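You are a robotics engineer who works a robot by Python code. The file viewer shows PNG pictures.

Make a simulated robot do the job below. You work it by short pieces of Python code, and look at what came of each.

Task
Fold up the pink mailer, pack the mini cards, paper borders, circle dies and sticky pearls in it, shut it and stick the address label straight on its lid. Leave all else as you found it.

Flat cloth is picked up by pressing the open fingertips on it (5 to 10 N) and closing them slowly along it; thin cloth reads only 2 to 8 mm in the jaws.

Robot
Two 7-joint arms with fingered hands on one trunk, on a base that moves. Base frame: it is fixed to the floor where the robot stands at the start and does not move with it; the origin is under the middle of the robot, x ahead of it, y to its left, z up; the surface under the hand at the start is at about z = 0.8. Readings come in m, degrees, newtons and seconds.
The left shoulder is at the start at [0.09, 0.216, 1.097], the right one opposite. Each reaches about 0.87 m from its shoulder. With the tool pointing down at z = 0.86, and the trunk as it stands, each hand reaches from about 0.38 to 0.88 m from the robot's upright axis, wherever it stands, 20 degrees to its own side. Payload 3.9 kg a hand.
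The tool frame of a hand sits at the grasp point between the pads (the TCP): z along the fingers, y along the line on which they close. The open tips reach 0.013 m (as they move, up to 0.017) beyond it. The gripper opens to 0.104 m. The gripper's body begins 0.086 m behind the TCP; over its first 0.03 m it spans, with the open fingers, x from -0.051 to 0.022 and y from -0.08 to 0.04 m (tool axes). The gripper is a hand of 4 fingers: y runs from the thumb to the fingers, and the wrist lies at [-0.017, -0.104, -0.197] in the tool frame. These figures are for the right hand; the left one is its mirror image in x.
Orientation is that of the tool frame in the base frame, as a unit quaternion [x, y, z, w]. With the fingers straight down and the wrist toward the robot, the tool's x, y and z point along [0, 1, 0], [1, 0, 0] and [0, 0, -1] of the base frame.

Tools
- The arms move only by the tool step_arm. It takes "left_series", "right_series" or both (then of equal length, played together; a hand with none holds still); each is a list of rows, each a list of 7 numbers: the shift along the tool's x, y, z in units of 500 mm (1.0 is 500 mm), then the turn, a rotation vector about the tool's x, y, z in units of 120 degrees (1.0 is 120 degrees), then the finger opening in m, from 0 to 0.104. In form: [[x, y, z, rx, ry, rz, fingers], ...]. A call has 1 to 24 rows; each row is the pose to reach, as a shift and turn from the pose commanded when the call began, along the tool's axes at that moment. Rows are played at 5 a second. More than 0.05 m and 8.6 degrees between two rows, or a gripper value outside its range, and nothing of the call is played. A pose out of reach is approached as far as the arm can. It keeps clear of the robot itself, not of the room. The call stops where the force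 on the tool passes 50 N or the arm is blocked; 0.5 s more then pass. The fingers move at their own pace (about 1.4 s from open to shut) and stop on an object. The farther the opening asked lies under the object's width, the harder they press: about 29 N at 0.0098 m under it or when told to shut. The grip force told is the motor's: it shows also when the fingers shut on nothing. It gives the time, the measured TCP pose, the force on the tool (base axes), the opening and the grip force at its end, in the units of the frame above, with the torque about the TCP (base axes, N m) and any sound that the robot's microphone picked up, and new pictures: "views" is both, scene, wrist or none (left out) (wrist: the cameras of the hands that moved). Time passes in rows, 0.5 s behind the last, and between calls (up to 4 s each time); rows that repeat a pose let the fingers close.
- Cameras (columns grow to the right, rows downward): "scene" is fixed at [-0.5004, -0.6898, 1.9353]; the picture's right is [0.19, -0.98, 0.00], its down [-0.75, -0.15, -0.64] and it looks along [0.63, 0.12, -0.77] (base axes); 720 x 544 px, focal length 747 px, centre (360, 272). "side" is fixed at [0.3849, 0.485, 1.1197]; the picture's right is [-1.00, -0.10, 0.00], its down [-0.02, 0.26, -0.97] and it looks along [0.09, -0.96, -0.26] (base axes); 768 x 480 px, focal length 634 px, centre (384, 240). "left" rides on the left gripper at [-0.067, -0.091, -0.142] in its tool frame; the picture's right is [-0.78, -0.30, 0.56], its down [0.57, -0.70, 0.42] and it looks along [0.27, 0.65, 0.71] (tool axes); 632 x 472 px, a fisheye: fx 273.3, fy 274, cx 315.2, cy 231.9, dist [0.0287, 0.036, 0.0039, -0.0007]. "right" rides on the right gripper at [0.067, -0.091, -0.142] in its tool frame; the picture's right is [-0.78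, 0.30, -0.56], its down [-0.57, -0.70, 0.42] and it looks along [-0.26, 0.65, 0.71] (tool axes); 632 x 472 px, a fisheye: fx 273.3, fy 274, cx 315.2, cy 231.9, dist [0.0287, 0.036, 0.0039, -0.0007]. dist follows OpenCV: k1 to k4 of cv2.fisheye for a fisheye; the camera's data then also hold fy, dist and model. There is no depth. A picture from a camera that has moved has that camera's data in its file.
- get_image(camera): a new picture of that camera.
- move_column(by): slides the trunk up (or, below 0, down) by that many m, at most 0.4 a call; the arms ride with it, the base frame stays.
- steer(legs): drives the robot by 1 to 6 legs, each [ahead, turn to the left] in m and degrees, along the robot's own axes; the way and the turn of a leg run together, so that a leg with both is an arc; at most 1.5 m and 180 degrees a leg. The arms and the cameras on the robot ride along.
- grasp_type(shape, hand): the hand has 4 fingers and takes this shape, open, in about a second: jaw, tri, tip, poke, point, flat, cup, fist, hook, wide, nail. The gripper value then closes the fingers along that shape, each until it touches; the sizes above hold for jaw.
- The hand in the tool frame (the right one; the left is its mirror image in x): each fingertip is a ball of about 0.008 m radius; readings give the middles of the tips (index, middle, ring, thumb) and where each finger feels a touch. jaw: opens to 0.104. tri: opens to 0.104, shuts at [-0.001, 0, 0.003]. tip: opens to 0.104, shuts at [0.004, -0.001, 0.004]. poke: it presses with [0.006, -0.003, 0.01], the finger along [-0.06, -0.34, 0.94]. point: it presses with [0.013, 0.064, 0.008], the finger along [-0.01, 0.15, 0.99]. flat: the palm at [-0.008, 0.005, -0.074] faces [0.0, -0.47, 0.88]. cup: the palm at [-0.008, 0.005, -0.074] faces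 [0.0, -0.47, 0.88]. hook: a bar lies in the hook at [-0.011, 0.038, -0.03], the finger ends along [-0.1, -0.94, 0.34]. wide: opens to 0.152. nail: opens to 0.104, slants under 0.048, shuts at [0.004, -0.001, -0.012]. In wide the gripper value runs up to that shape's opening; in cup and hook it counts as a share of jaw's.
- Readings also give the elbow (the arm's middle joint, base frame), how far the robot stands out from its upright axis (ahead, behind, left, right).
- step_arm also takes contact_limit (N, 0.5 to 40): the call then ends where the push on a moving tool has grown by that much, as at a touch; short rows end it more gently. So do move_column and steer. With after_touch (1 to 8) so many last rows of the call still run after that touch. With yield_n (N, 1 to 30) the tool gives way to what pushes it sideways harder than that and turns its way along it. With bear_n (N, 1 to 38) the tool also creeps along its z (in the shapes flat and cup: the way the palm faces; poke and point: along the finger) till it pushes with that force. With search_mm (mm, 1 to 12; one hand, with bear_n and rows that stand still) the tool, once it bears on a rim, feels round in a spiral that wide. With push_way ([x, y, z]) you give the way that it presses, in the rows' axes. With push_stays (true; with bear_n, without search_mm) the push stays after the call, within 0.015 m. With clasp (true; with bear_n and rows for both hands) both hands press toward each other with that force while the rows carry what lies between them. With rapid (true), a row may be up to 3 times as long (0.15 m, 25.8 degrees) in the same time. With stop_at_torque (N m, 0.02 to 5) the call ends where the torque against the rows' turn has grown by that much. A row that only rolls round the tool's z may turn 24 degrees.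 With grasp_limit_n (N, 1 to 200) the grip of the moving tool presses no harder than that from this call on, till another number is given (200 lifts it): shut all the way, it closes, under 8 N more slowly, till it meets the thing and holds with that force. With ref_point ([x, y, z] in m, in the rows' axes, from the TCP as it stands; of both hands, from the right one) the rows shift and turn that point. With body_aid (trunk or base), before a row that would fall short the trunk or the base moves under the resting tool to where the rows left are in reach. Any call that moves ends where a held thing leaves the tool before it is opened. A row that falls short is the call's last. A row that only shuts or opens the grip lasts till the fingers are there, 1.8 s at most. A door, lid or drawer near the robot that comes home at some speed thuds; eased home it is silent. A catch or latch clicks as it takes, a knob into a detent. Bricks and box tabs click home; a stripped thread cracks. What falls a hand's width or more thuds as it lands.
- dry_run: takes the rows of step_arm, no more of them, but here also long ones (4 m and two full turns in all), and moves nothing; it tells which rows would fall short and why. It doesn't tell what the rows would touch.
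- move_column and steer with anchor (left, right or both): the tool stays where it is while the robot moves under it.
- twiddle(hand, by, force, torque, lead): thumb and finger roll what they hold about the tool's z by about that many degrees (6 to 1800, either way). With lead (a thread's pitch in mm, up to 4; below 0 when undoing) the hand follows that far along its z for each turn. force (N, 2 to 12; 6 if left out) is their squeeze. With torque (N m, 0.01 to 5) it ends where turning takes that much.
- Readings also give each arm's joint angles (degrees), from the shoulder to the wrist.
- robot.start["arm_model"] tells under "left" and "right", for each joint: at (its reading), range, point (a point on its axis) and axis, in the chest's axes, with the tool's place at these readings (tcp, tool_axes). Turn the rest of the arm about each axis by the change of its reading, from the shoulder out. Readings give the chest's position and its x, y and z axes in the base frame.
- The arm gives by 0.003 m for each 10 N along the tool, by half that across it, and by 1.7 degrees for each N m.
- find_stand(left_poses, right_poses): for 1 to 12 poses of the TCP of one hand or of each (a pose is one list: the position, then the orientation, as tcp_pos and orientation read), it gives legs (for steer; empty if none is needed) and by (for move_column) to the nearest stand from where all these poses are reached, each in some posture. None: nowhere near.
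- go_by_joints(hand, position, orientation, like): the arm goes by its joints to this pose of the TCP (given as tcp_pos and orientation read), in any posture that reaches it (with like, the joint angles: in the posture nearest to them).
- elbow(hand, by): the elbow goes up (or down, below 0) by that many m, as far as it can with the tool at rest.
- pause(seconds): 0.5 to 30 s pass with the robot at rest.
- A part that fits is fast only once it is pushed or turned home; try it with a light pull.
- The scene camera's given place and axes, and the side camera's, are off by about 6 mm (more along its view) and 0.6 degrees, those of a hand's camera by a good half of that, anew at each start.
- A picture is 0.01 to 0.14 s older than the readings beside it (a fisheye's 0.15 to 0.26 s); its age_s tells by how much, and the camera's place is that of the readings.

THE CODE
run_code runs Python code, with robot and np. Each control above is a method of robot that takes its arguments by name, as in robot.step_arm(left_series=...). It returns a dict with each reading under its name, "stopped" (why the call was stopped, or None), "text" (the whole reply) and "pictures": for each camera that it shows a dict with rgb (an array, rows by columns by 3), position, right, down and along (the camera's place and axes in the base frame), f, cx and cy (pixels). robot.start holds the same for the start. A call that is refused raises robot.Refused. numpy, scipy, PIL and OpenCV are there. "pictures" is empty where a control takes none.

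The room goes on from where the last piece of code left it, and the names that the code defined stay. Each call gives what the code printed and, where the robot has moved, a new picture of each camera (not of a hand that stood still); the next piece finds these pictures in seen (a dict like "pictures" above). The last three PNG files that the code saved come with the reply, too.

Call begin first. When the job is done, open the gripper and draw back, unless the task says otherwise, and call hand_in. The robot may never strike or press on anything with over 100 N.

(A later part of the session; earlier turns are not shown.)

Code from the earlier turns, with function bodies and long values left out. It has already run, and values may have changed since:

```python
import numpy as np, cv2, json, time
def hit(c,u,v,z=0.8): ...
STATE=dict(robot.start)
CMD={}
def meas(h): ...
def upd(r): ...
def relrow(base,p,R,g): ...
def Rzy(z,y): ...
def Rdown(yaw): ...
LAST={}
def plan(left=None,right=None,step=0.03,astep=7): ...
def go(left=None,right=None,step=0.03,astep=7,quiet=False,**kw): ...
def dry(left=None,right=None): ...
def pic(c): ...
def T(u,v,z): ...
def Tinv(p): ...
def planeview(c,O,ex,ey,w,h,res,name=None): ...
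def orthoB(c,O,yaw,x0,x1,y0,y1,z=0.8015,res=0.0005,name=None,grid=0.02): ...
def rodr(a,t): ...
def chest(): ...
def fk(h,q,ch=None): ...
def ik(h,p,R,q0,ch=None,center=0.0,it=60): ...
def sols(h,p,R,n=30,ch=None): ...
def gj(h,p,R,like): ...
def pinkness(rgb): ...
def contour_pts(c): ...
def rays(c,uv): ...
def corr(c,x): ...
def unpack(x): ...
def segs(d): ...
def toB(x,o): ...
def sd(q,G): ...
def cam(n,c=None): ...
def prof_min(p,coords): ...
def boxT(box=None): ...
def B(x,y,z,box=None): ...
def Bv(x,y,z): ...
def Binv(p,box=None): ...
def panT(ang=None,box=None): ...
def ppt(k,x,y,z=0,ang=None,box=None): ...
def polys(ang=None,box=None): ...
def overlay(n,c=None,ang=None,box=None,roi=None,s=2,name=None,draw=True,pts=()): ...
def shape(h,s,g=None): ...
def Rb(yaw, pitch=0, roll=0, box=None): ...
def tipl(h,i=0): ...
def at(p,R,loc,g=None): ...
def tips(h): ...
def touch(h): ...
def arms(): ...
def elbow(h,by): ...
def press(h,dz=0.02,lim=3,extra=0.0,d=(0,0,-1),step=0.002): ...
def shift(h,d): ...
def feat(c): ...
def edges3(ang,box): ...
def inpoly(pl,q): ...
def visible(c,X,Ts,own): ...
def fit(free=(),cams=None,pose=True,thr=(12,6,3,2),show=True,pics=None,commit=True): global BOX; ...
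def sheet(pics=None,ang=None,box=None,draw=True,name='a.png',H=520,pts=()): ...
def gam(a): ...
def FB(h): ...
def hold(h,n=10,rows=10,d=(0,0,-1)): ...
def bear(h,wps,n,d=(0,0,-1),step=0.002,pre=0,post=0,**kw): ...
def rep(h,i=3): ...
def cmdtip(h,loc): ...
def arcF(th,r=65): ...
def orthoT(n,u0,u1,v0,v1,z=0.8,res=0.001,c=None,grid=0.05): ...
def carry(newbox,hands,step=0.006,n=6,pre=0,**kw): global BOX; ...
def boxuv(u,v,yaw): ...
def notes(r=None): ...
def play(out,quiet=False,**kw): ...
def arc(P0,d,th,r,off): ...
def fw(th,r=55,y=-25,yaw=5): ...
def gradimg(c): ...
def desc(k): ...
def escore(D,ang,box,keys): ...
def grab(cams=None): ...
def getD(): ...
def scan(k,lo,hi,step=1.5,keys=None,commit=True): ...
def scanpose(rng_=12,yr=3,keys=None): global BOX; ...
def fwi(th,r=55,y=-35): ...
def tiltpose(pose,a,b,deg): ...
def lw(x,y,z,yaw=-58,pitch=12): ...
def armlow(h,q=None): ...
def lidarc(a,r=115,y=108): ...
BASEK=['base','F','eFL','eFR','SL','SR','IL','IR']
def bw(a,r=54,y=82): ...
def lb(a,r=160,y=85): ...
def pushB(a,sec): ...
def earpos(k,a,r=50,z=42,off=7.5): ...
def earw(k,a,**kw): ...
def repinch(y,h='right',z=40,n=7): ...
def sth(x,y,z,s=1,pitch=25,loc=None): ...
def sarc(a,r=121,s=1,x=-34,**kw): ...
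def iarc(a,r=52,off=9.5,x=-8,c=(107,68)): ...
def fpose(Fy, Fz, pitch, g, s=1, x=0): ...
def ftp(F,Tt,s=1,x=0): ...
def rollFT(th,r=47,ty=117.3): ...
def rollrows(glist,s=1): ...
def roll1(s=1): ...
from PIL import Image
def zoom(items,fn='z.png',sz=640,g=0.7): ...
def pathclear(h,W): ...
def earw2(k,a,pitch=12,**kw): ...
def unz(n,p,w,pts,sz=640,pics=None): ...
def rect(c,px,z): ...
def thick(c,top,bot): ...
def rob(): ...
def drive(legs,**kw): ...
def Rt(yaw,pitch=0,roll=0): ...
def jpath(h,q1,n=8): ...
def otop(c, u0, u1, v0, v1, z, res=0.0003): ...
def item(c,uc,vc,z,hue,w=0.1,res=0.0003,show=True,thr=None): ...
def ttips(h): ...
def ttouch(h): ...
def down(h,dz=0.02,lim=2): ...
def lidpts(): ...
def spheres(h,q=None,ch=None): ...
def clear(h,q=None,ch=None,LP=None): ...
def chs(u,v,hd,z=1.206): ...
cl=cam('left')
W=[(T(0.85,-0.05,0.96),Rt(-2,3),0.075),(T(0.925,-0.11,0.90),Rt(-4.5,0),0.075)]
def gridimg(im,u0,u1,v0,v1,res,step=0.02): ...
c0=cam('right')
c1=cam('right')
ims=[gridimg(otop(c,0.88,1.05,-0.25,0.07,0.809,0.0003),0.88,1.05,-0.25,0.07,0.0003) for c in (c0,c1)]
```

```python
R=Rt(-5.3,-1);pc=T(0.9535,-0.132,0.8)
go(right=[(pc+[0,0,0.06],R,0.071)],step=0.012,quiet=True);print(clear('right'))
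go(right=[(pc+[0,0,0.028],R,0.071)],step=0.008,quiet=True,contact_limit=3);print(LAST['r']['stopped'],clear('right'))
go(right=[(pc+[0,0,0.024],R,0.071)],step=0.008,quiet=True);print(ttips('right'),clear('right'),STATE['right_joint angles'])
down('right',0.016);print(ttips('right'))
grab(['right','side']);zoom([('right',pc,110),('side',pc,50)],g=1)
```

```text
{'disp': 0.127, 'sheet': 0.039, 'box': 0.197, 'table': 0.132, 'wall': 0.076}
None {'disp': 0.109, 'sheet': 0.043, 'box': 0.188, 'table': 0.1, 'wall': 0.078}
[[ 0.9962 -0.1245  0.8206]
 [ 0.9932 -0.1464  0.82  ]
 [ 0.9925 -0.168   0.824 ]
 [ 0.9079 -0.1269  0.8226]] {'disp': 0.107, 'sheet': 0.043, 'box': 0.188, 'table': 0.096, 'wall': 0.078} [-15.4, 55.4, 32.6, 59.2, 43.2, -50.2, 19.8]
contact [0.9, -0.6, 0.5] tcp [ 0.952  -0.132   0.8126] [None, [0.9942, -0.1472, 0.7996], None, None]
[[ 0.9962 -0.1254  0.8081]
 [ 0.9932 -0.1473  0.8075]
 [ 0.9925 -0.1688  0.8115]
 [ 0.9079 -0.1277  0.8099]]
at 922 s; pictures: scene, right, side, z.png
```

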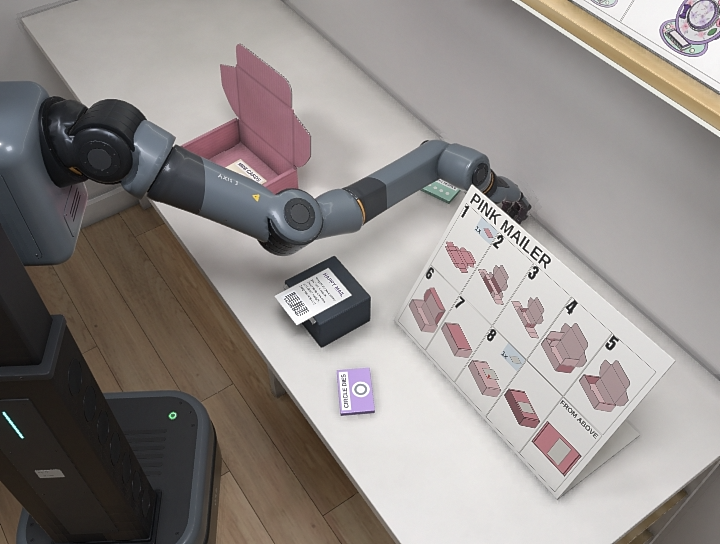

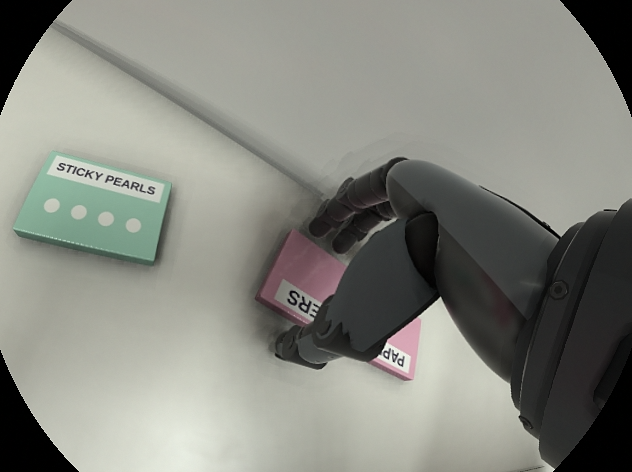

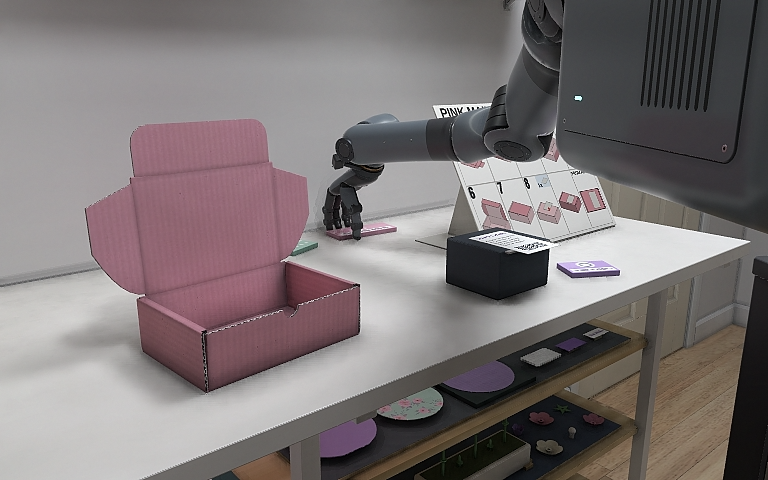

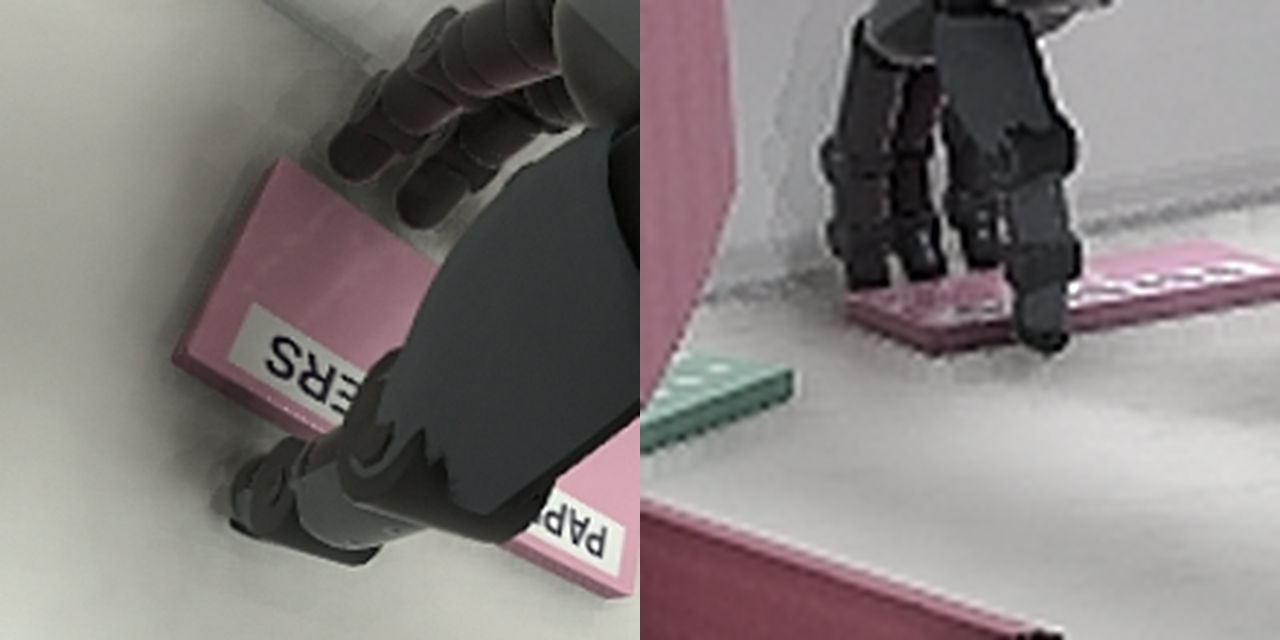

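```python
R=Rt(-5.3,0.8,3)
go(right=[(pc+[0,0,0.018],R,0.071)],step=0.004,quiet=True)
down('right',0.010);print(ttips('right'),clear('right'))
go(right=[(None,None,g) for g in (0.066,0.060,0.054,0.048,0.042,0.042,0.042)],grasp_limit_n=12,quiet=True)
print(STATE['right_opening'],STATE['right_grip_force'],STATE['right_contact_force'],ttouch('right'))
go(right=[shift('right',(0,0,0.012))],step=0.004,quiet=True)
print(STATE['right_opening'],STATE['right_grip_force'],STATE['right_contact_force'],ttouch('right'))
grab(['right','side']);zoom([('right',pc+[0,0,0.03],130),('side',pc+[0,0,0.02],60)],g=1)
```

```text
contact [-0.4, 0.5, 0.3] tcp [ 0.954  -0.1317  0.814 ] [None, [0.9959, -0.1508, 0.8011], None, None]
[[ 0.9982 -0.1245  0.8111]
 [ 0.9954 -0.1464  0.8095]
 [ 0.9949 -0.1681  0.8125]
 [ 0.9099 -0.1277  0.8102]] {'disp': 0.099, 'sheet': 0.037, 'box': 0.192, 'table': 0.083, 'wall': 0.08}
0.0503 11.7 [-0.3, -0.5, 1.4] [[0.9856, -0.1238, 0.81], [0.9851, -0.1461, 0.8051], [0.9814, -0.1666, 0.81], [0.9302, -0.1288, 0.8103]]
0.0501 11.9 [-0.6, 0.0, -0.4] [[0.9815, -0.1229, 0.8212], [0.9806, -0.1443, 0.82], [0.9795, -0.1646, 0.8189], [0.9267, -0.1284, 0.8213]]
at 928 s; pictures: scene, right, side, z.png
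```

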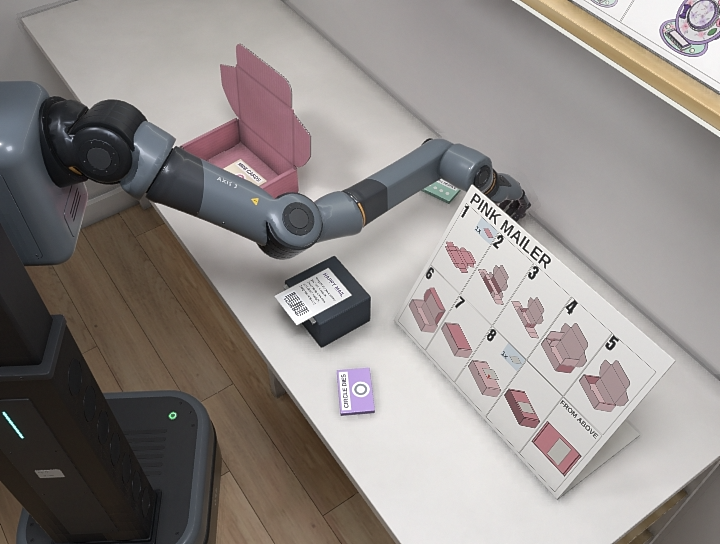

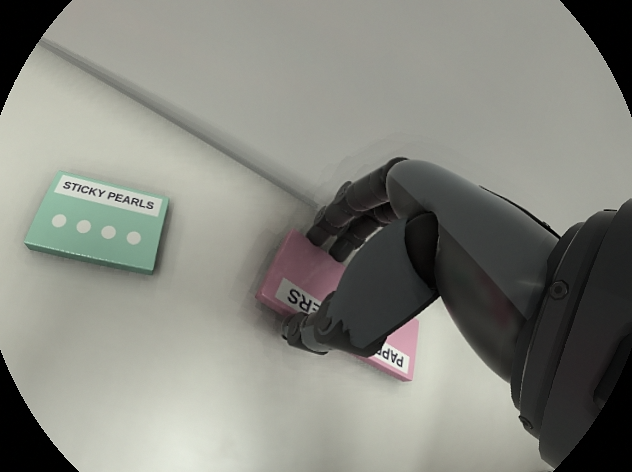

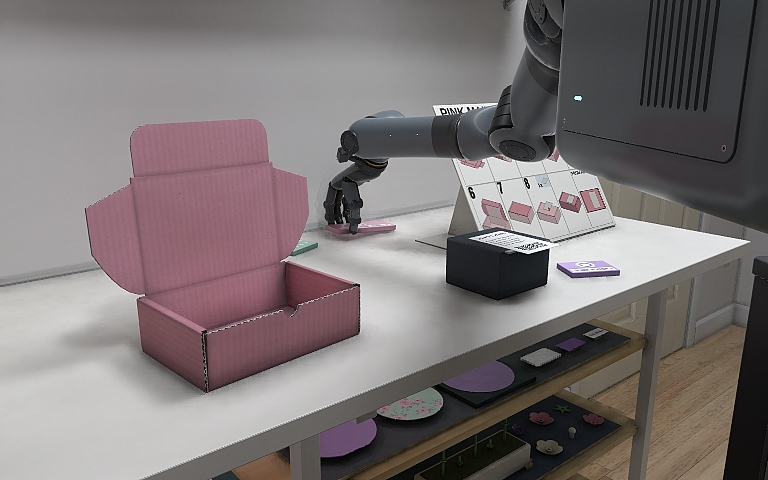

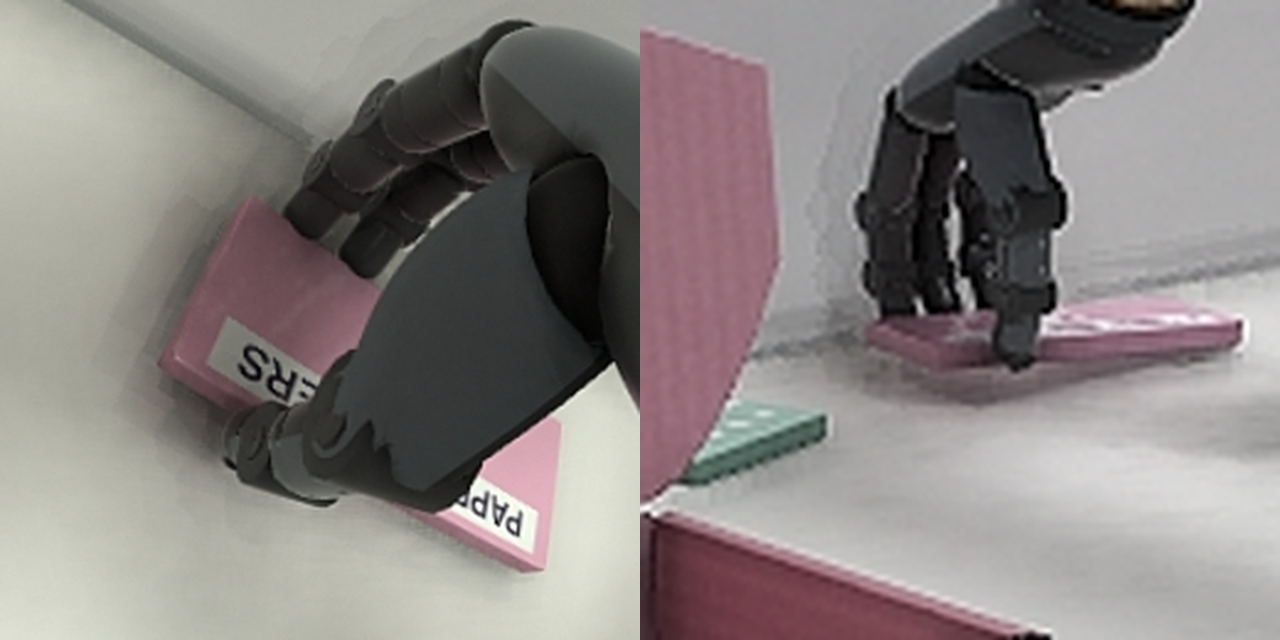

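```python
z=CMD['right'][0][2]
W=[(T(0.95,-0.105,z),None),(T(0.885,-0.085,z),None),(T(0.82,-0.02,z),Rt(0,0.8,3))]
go(right=W,step=0.008,quiet=True);print(STATE['right_opening'],STATE['right_contact_force'],ttouch('right'),clear('right'))
down('right',0.016,1.5)
go(right=[(None,None,g) for g in (0.052,0.06,0.071)],quiet=True)
go(right=[shift('right',(0,0,0.05))],step=0.012,quiet=True)
p=Tinv(CMD['right'][0])
go(right=[(T(p[0],p[1]-0.06,0.90),Rt(0,0.8,0))],step=0.012,quiet=True)
c1=cam('right')
Image.fromarray(gridimg(otop(c1,0.76,0.97,-0.2,0.07,0.81,0.0003),0.76,0.97,-0.2,0.07,0.0003)).save('a.png');print(clear('right'))
```

```text
0.05 [0.9, 0.2, 0.4] [[0.8489, -0.0096, 0.8209], [0.8487, -0.0308, 0.8207], [0.8475, -0.0518, 0.82], [0.7939, -0.0199, 0.8211]] {'disp': 0.068, 'sheet': 0.109, 'box': 0.061, 'table': 0.093, 'wall': 0.214}
contact [-0.4, 0.1, -0.4] tcp [ 0.819  -0.0201  0.812 ] [[0.8472, -0.0103, 0.8097], [0.8476, -0.0306, 0.8081], [0.8473, -0.0517, 0.809], [0.7918, -0.0206, 0.809]]
{'disp': 0.118, 'sheet': 0.08, 'box': 0.13, 'table': 0.17, 'wall': 0.214}
at 941 s; pictures: scene, right, side, a.png
```

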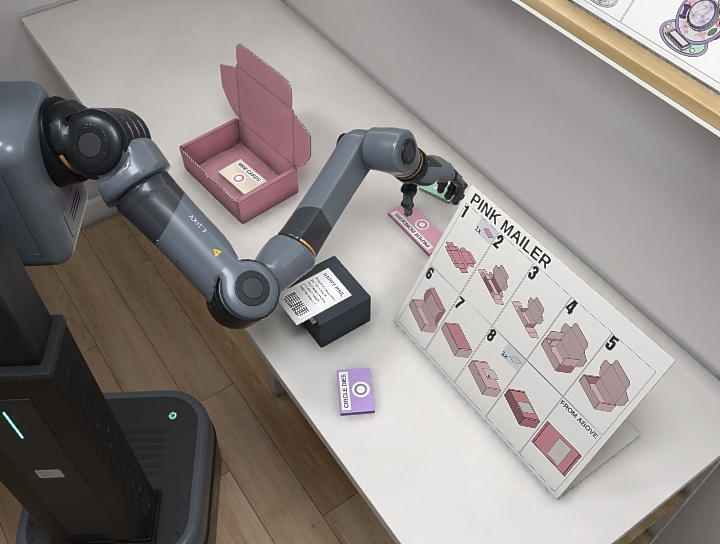

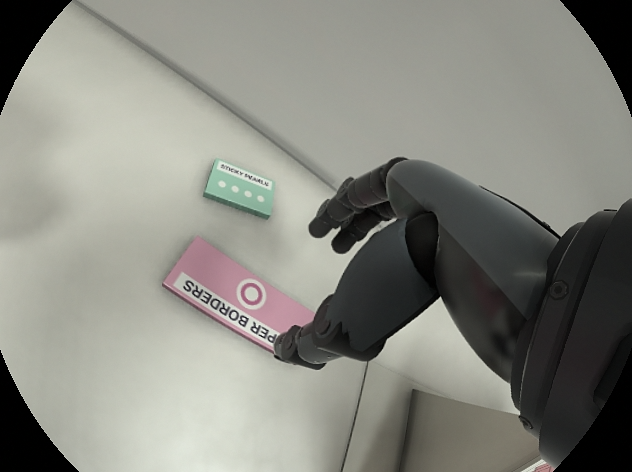

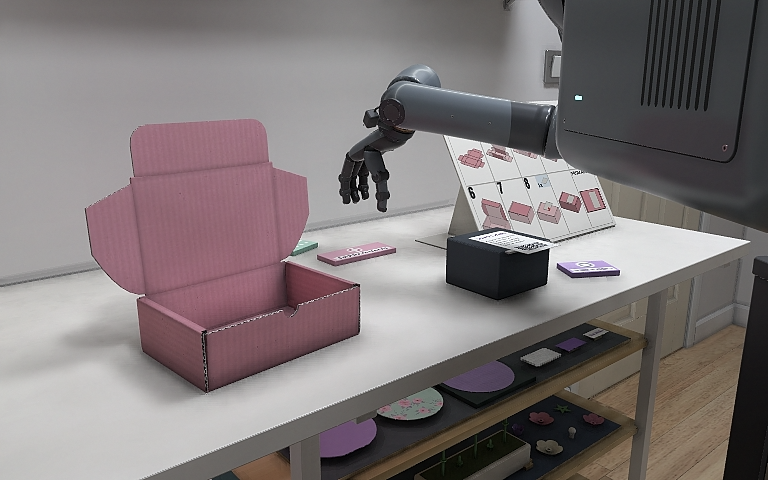

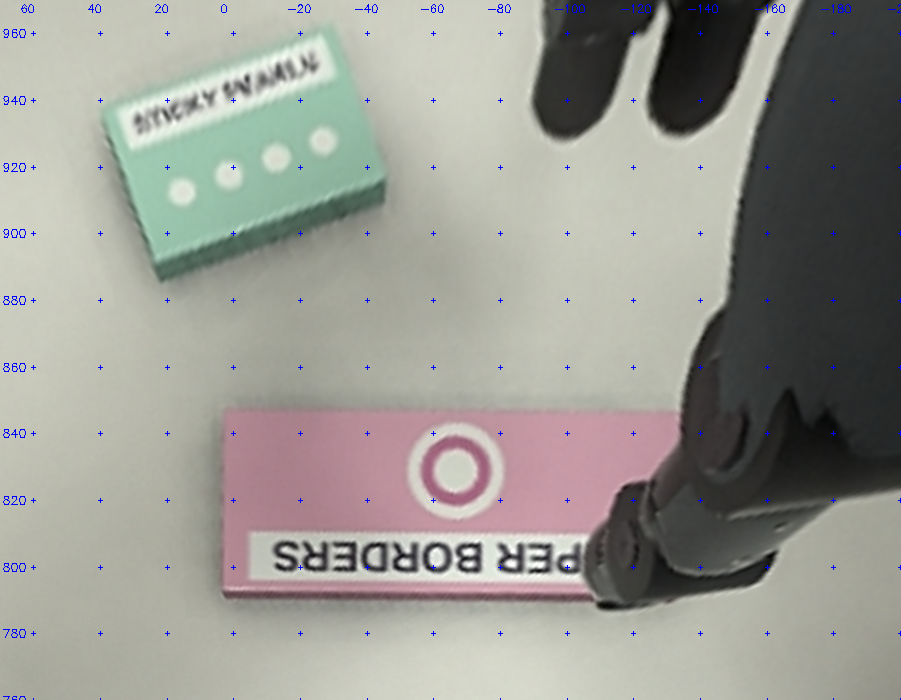

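```python
def pick(u,v,yaw,w,pitch=0.8,roll=2,h='right',lim=12,xo=0.005,lift=0.03):
    R=Rt(yaw,pitch,roll);pc=T(u,v,0.8)+Rt(yaw).apply([xo,0,0]);g=w+0.018
    go(**{h:[(pc+[0,0,0.06],R,g)]},step=0.015,quiet=True)
    go(**{h:[(pc+[0,0,0.028],R,g)]},step=0.008,quiet=True)
    go(**{h:[(pc+[0,0,0.021],R,g)]},step=0.008,quiet=True);print(clear(h))
    down(h,0.014)
    if meas(h)[0][2]>0.8133 and np.linalg.norm(STATE[h+'_contact_force'])<1.5: go(**{h:shift(h,(0,0,-0.001))},quiet=True)
    print(ttips(h),STATE[h+'_contact_force'])
    go(**{h:[(None,None,g-0.006*i) for i in (1,2,3,4,5,5,5)]},grasp_limit_n=lim,quiet=True)
    print(STATE[h+'_opening'],STATE[h+'_grip_force'],STATE[h+'_contact_force'],ttouch(h))
    go(**{h:[shift(h,(0,0,lift))]},step=0.005,quiet=True)
    print(STATE[h+'_opening'],STATE[h+'_grip_force'],STATE[h+'_contact_force'],ttouch(h))
    grab([h,'side']);zoom([(h,pc+[0,0,lift],130),('side',pc+[0,0,lift],60)],g=1)
pick(0.820,-0.0665,0,0.054)
W=[(T(0.74,-0.05,0.96),Rt(5,0.8,2)),(T(0.58,0.02,0.96),Rt(10,0.8,2)),(B(-10,-100,150),Rb(5,0.8,2)),(B(0,5,140),Rb(0,0.8,2)),(B(0,5,26),Rb(0,0.8,2))]
print(dry(right=W)['text']);pathclear('right',W)
```

```text
{'disp': 0.072, 'sheet': 0.07, 'box': 0.094, 'table': 0.09, 'wall': 0.21}
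contact [0.2, -0.1, 0.4] tcp [ 0.8198 -0.0607  0.8122] [None, [0.8628, -0.0765, 0.7993], None, None]
[[ 0.8628 -0.0494  0.8088]
 [ 0.8629 -0.0714  0.8085]
 [ 0.8626 -0.0941  0.8114]
 [ 0.7748 -0.0606  0.808 ]] [0.2, -0.1, 0.4]
0.0497 12.3 [0.8, 0.2, 1.4] [[0.8477, -0.051, 0.8095], [0.8475, -0.0714, 0.8088], [0.8478, -0.0925, 0.8108], [0.7916, -0.0599, 0.8089]]
0.0495 12.2 [0.0, -0.2, -0.8] [[0.8481, -0.0503, 0.8389], [0.8483, -0.0714, 0.8384], [0.8492, -0.0918, 0.839], [0.7934, -0.0604, 0.8388]]
right hand would fall short: row 2, 3, 4, 5 (row 2: joint 4 at its end (1 is at the shoulder); short by 0.006 m and 0.0 degrees; another posture of the arm reaches the last pose; with body_aid the robot looks for a place from which the rows are in reach)
right fingertips at the last pose, as now bent (base frame): [[0.655, -0.234, 0.822], [0.643, -0.251, 0.821], [0.629, -0.267, 0.823], [0.597, -0.2, 0.822]]
[-50, 31, 52, 131, 43, -71, 32] err 0.000 mg 13 {'disp': 0.155, 'sheet': 0.131, 'box': 0.155, 'table': 0.221, 'wall': 0.29}
[-66, -9, 31, 144, 23, -75, 20] err 0.249 mg 0 {'disp': 0.018, 'sheet': 0.184, 'box': 0.195, 'table': 0.093, 'wall': 0.495}
[-18, -10, 11, 144, -20, -96, 18] err 0.058 mg 0 {'disp': 0.167, 'sheet': 0.376, 'box': 0.087, 'table': 0.16, 'wall': 0.423}
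[-5, -11, 0, 135, -36, -97, 32] err 0.000 mg 9 {'disp': 0.185, 'sheet': 0.431, 'box': 0.087, 'table': 0.168, 'wall': 0.432}
[-18, -13, -1, 124, -35, -76, 41] err 0.000 mg 10 {'disp': 0.19, 'sheet': 0.436, 'box': 0.038, 'table': 0.095, 'wall': 0.432}
at 949 s; pictures: scene, right, side, z.png
```

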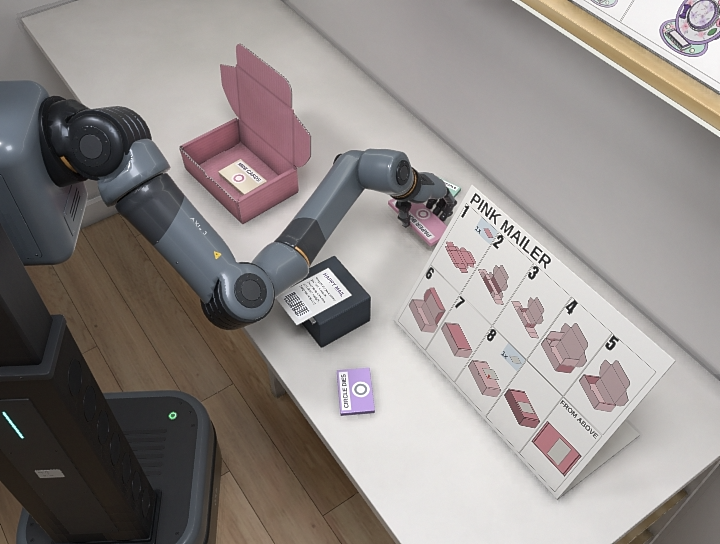

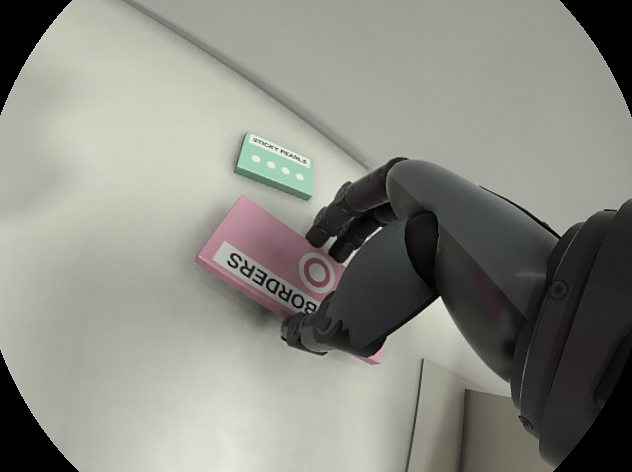

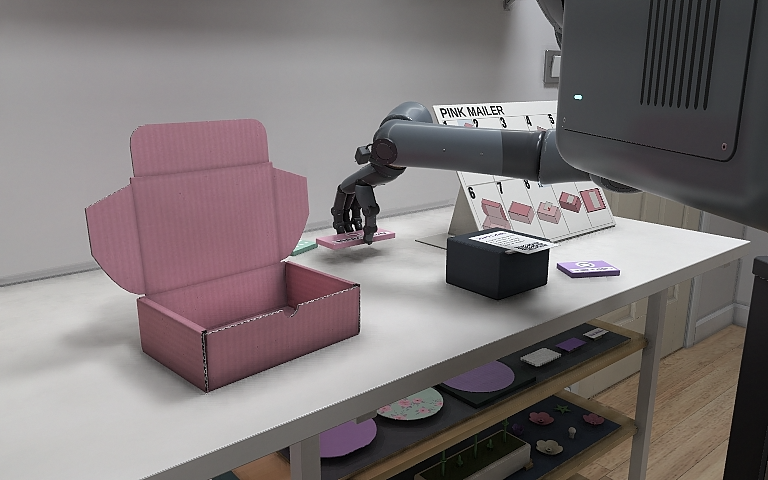

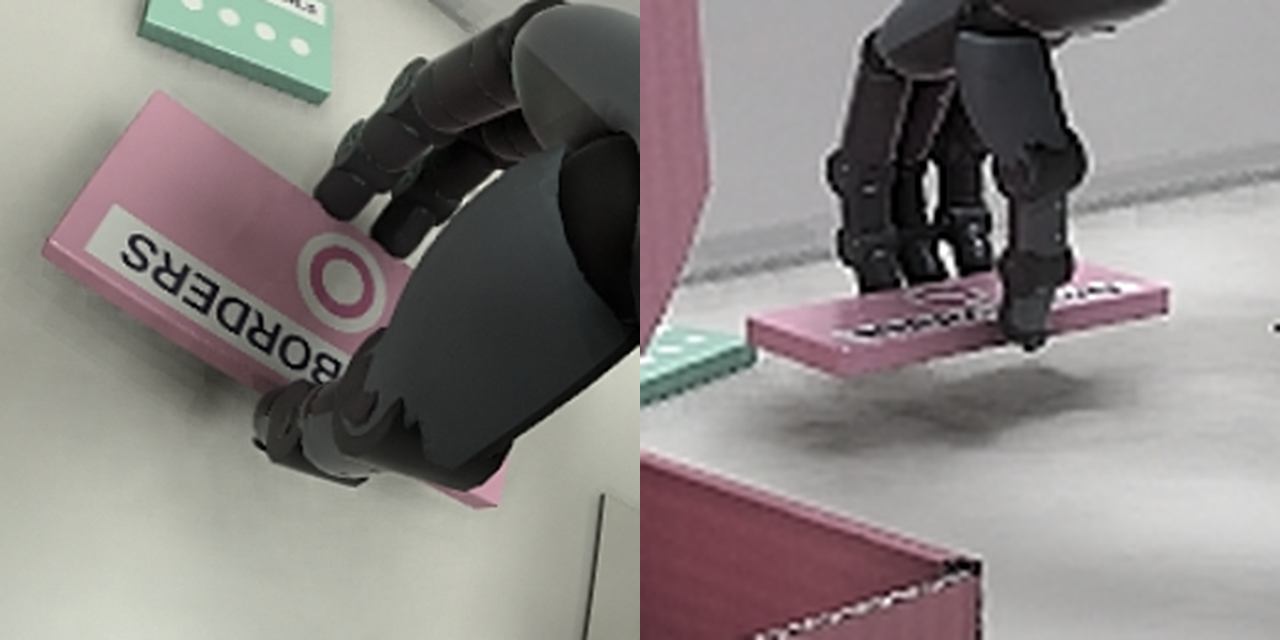

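```python
go(right=[(T(0.80,-0.05,0.93),Rt(2,0.8,2)),(T(0.73,-0.03,0.965),Rt(8,0.8,2))],step=0.02,quiet=True)
drive([[-0.15,0]],anchor='right');drive([[0,-30]],anchor='right');print(STATE['right_joint angles'],clear('right'),STATE['right_opening'])
W=[(T(0.57,-0.02,0.96),Rt(10,0.8,2)),(B(-20,-100,150),Rb(3,0.8,2)),(B(-2,5,140),Rb(0,0.8,2))]
go(right=W,step=0.02,quiet=True);print(STATE['right_joint angles'],clear('right'),STATE['right_opening'])
grab(['right','side','scene']);scanpose(5,2,keys=BASEK);fit(['F','B','lid'],thr=(4,3,2),pics=LAST['pics'])
```

```text
robot u,v,hd (np.float64(0.009), np.float64(-0.013), 57.8) None []
robot u,v,hd (np.float64(0.007), np.float64(-0.016), 27.3) None []
[24.7, 51.6, -18.7, 104.0, 31.0, -80.0, 50.1] {'disp': 0.145, 'sheet': 0.151, 'box': 0.15, 'table': 0.189, 'wall': 0.296} 0.0494
[50.7, 17.1, -49.0, 85.0, 13.0, -93.5, 77.9] {'disp': 0.114, 'sheet': 0.286, 'box': 0.09, 'table': 0.181, 'wall': 0.434} 0.0494
scanpose d [ 2.1  1.8 -0.2] score [256, 256, 256, 256] u,v [0.5987 0.2743] yaw -39.1
fit rms 0.67 inl [(392, 700), (212, 700), (92, 700)] box u,v [0.5968 0.2759] yaw -39.3 d [-0.3  2.4 -0.2] {'F': (83.9, 0.4), 'B': (86.0, 0.3), 'lid': (0.7, 0.4)}
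at 966 s; pictures: scene, right, left, side, a.png
```

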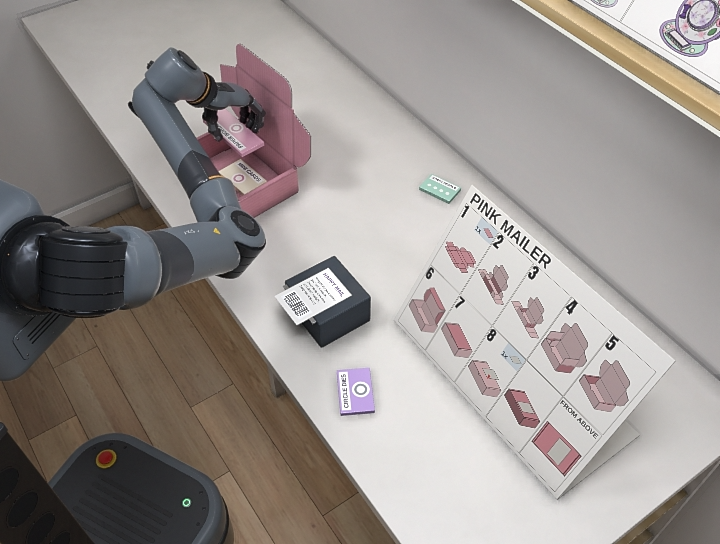

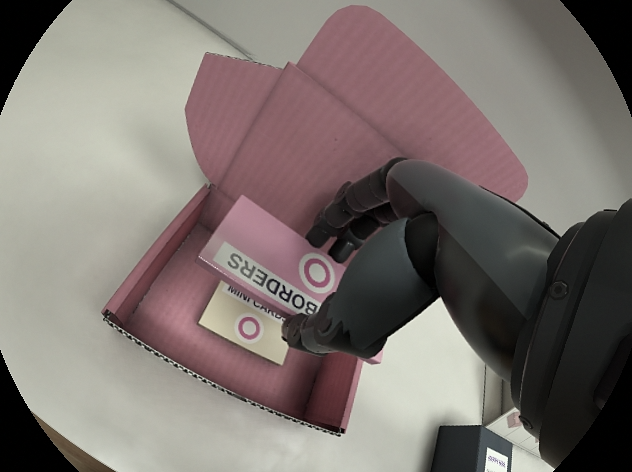

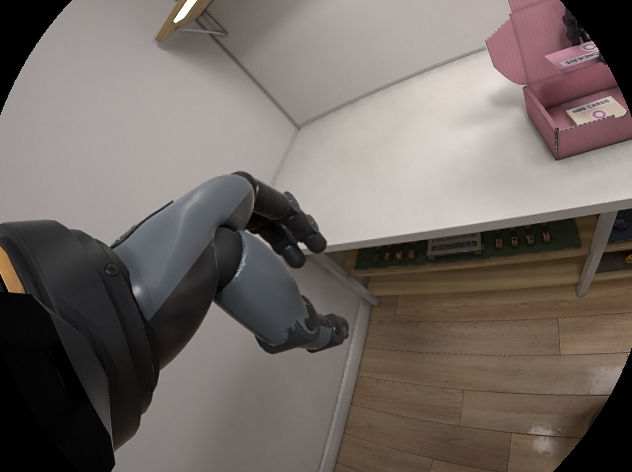

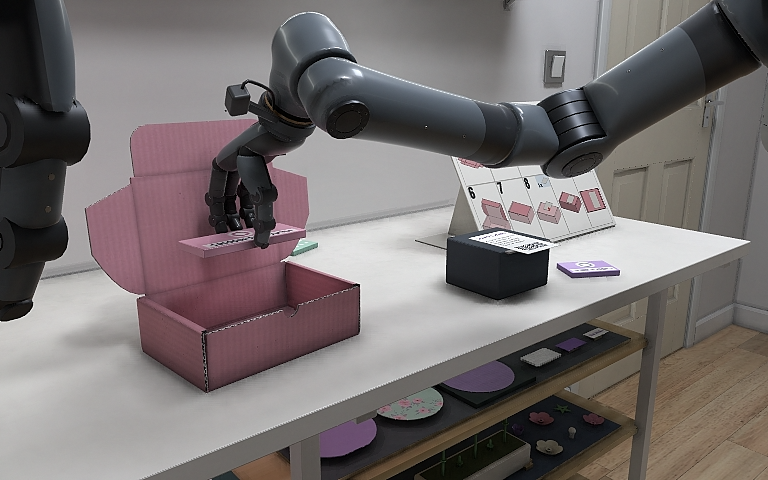

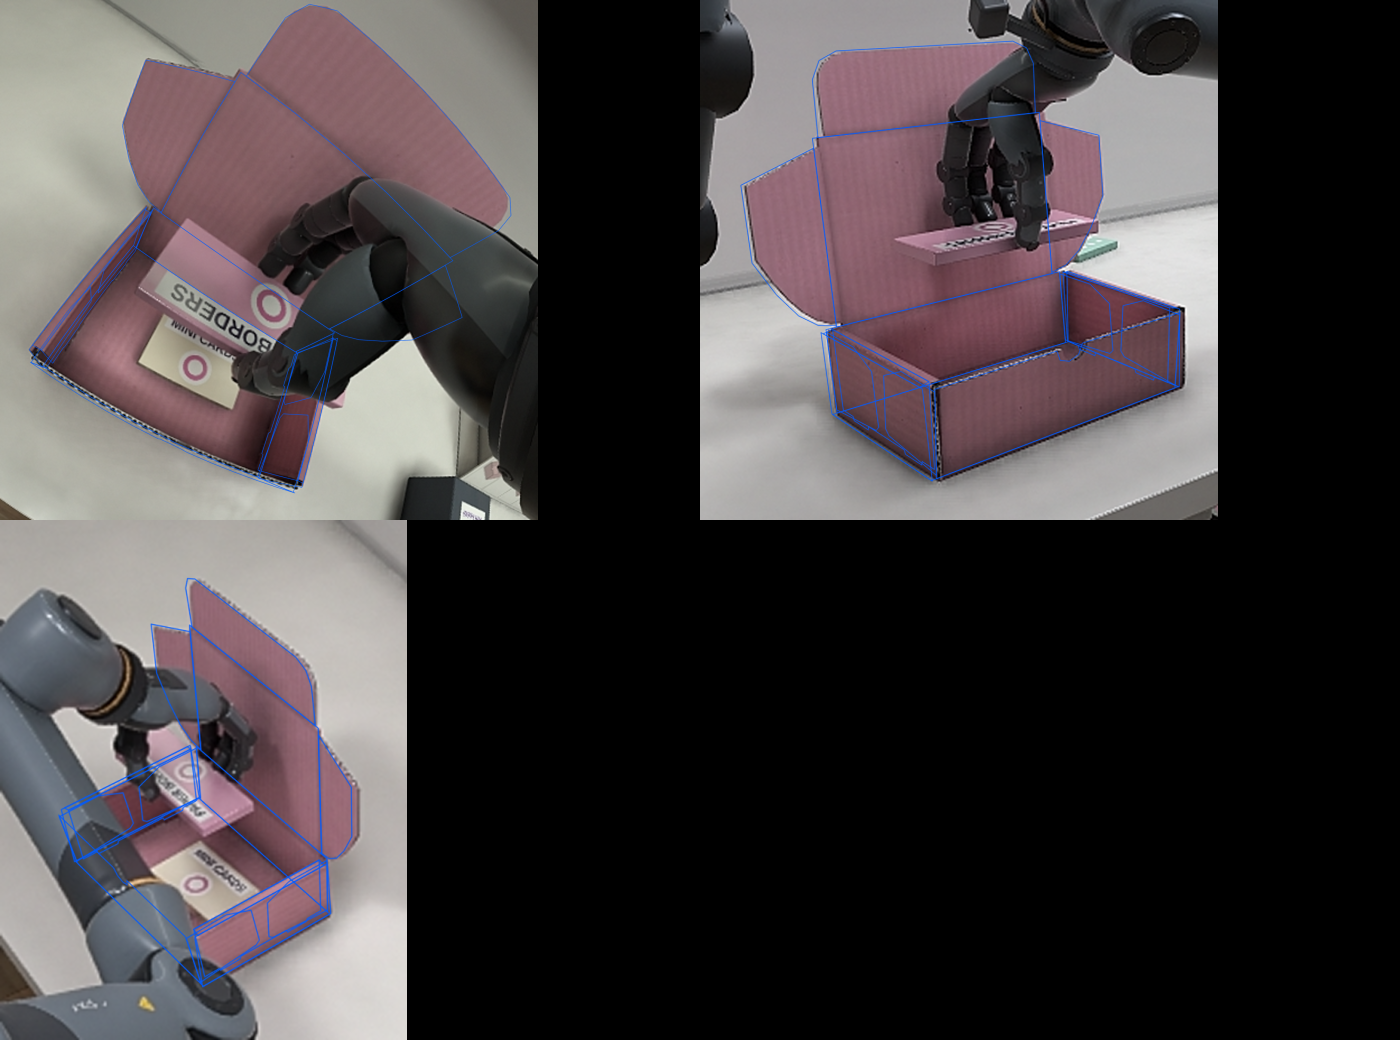

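```python
def place(x,y,zstack,gopen,pitch=0.8,roll=2,yaw=0):
    R=Rb(yaw,pitch,roll)
    go(right=[(B(x,y,95),R)],step=0.012,quiet=True)
    go(right=[(B(x,y,zstack+22),R)],step=0.01,quiet=True,contact_limit=3);print(tips('right'),FB('right'),LAST['r']['stopped'],clear('right'))
    down('right',0.016,1.5)
    g0=STATE['right_opening']
    go(right=[(None,None,g) for g in (g0+0.002,g0+0.009,gopen)],quiet=True);print(STATE['right_opening'],FB('right'))
    go(right=[(B(x,y,zstack+50),R),(B(x-8,y,150),R)],step=0.015,quiet=True)
    grab(['right','scene','side']);zoom([('right',B(0,0,30),140),('scene',B(0,0,30),70)],g=0.85)
place(0,5,13,0.068)
```

```text
[[ 32.5  15.8  30.9]
 [ 33.   -4.8  30.1]
 [ 32.6 -25.7  34. ]
 [-34.5   6.2  31.7]] [-0.5 -0.4 -0.8] None {'disp': 0.097, 'sheet': 0.29, 'box': 0.047, 'table': 0.104, 'wall': 0.432}
contact [-0.2, 0.2, 1.0] tcp [0.5964 0.2811 0.8291] [[0.623, 0.293, 0.8258], [0.624, 0.2725, 0.8265], [0.6254, 0.2518, 0.8266], [0.5689, 0.2782, 0.8262]]
0.0665 [-0.2  0.5  0. ]
at 976 s; pictures: scene, right, side, z.png
```

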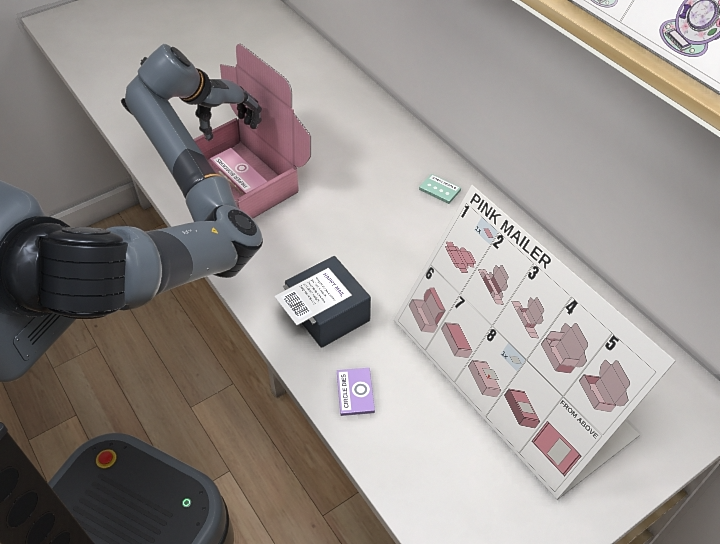

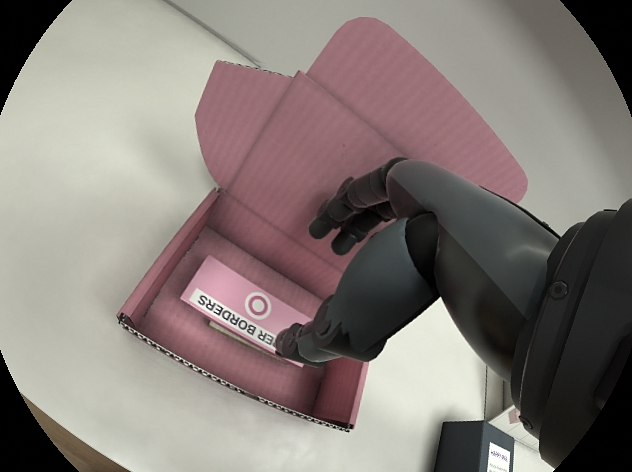

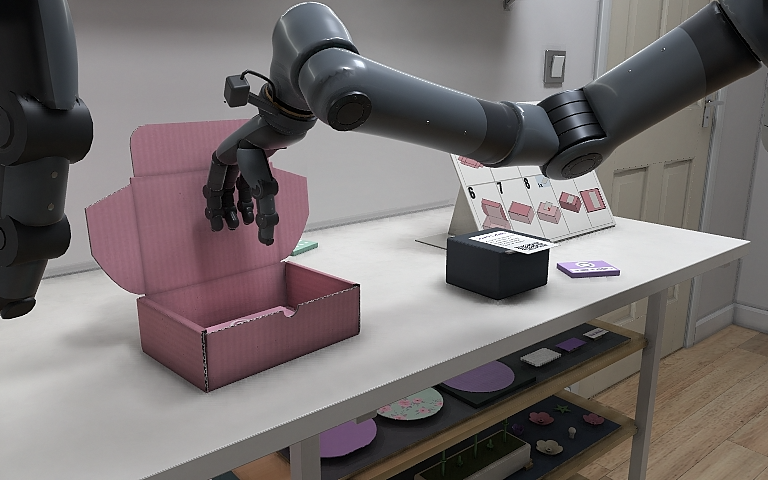

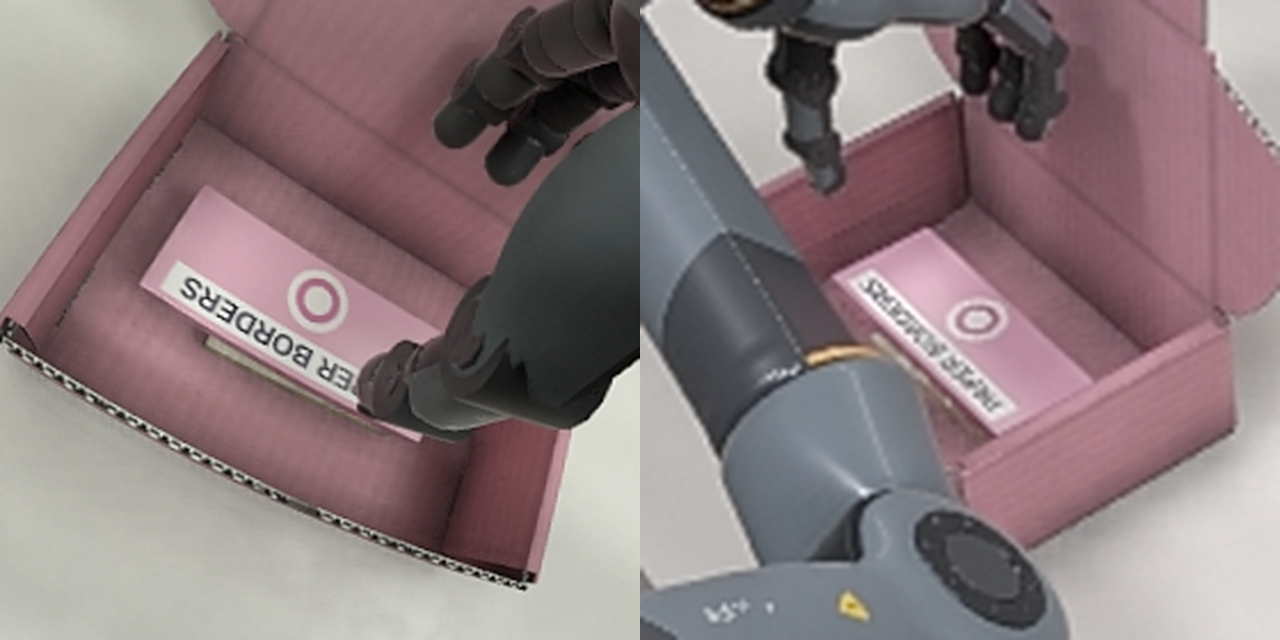

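```python
go(right=[(B(-25,-130,160),Rb(0,0)),(T(0.565,-0.04,0.96),Rt(0,0.8,2),0.076)],step=0.025,quiet=True)
drive([[0,-27]])
go(right=[(T(0.49,-0.31,0.92),Rt(-30,0.8,2),0.076)],step=0.02,quiet=True);print(STATE['right_joint angles'],clear('right'))
c1=cam('right')
Image.fromarray(gridimg(otop(c1,0.41,0.62,-0.39,-0.16,0.812,0.0003),0.41,0.62,-0.39,-0.16,0.0003)).save('a.png')
pathclear('right',[(T(0.4965,-0.298,0.812),Rt(-30,0.8,2))])
```

```text
robot u,v,hd (np.float64(0.007), np.float64(-0.013), 0.4) None []
[-1.4, 50.2, -18.1, 133.8, 12.7, -90.8, 69.5] {'disp': 0.146, 'sheet': 0.242, 'box': 0.402, 'table': 0.19, 'wall': 0.544}
[-4, 46, -29, 120, 1, -77, 75] err 0.000 mg 24 {'disp': 0.056, 'sheet': 0.183, 'box': 0.353, 'table': 0.081, 'wall': 0.537}
at 982 s; pictures: scene, right, left, side, a.png
```

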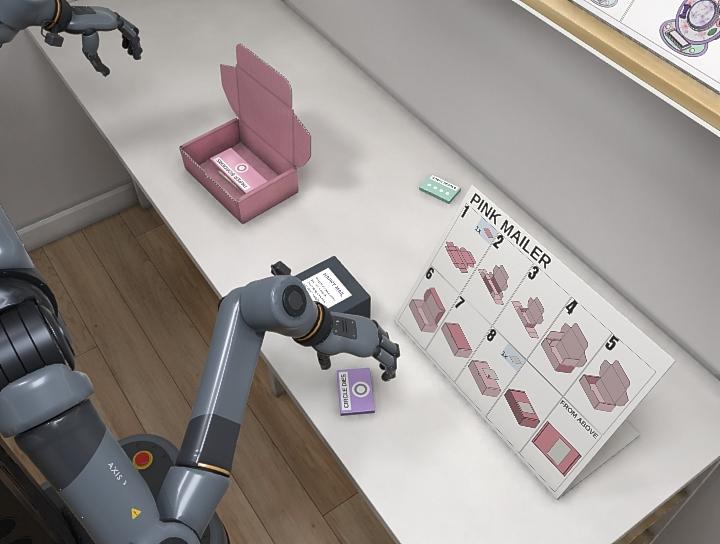

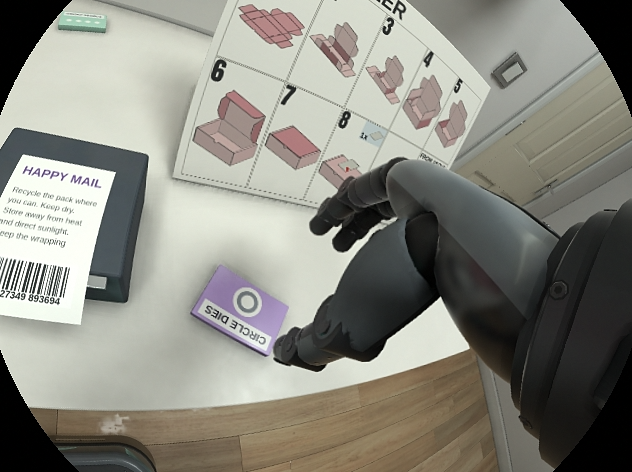

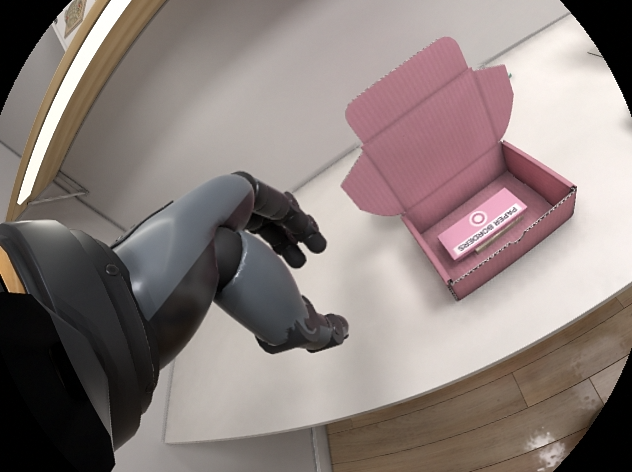

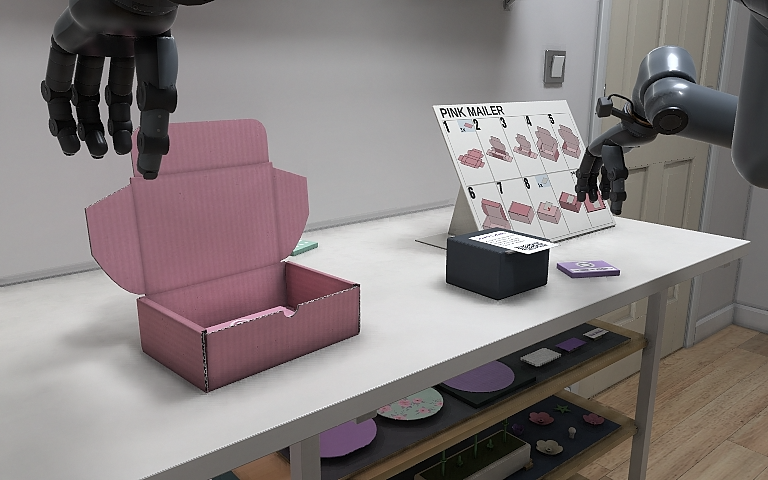

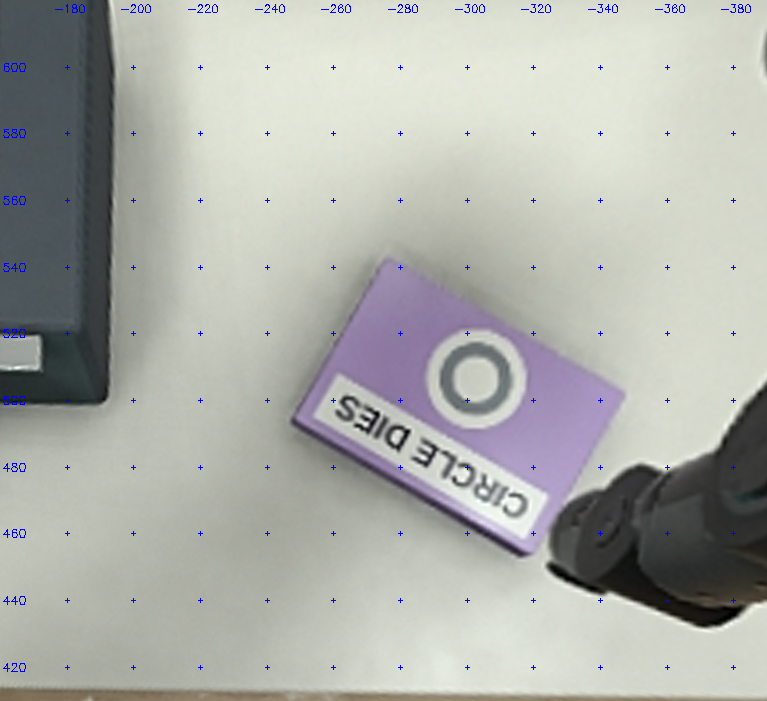

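```python
LABPIC=[c1]
pick(0.4985,-0.298,-29.7,0.056)
```

```text
{'disp': 0.063, 'sheet': 0.184, 'box': 0.352, 'table': 0.089, 'wall': 0.534}
contact [-0.2, -1.4, 1.3] tcp [ 0.5014 -0.2934  0.8136] [None, [0.5328, -0.3293, 0.8005], None, None]
[[ 0.5452 -0.3052  0.8103]
 [ 0.5353 -0.3247  0.8095]
 [ 0.5236 -0.3445  0.8122]
 [ 0.4622 -0.2702  0.81  ]] [-0.2, -1.4, 1.3]
0.0525 12.3 [0.0, -1.0, 0.2] [[0.5317, -0.2996, 0.8093], [0.5211, -0.3176, 0.809], [0.5099, -0.3366, 0.8102], [0.4749, -0.2795, 0.8092]]
0.0525 11.9 [0.6, -0.2, 0.0] [[0.5311, -0.2998, 0.8378], [0.5204, -0.3183, 0.8371], [0.5091, -0.3369, 0.8376], [0.4761, -0.2799, 0.8373]]
at 992 s; pictures: scene, right, side, z.png
```

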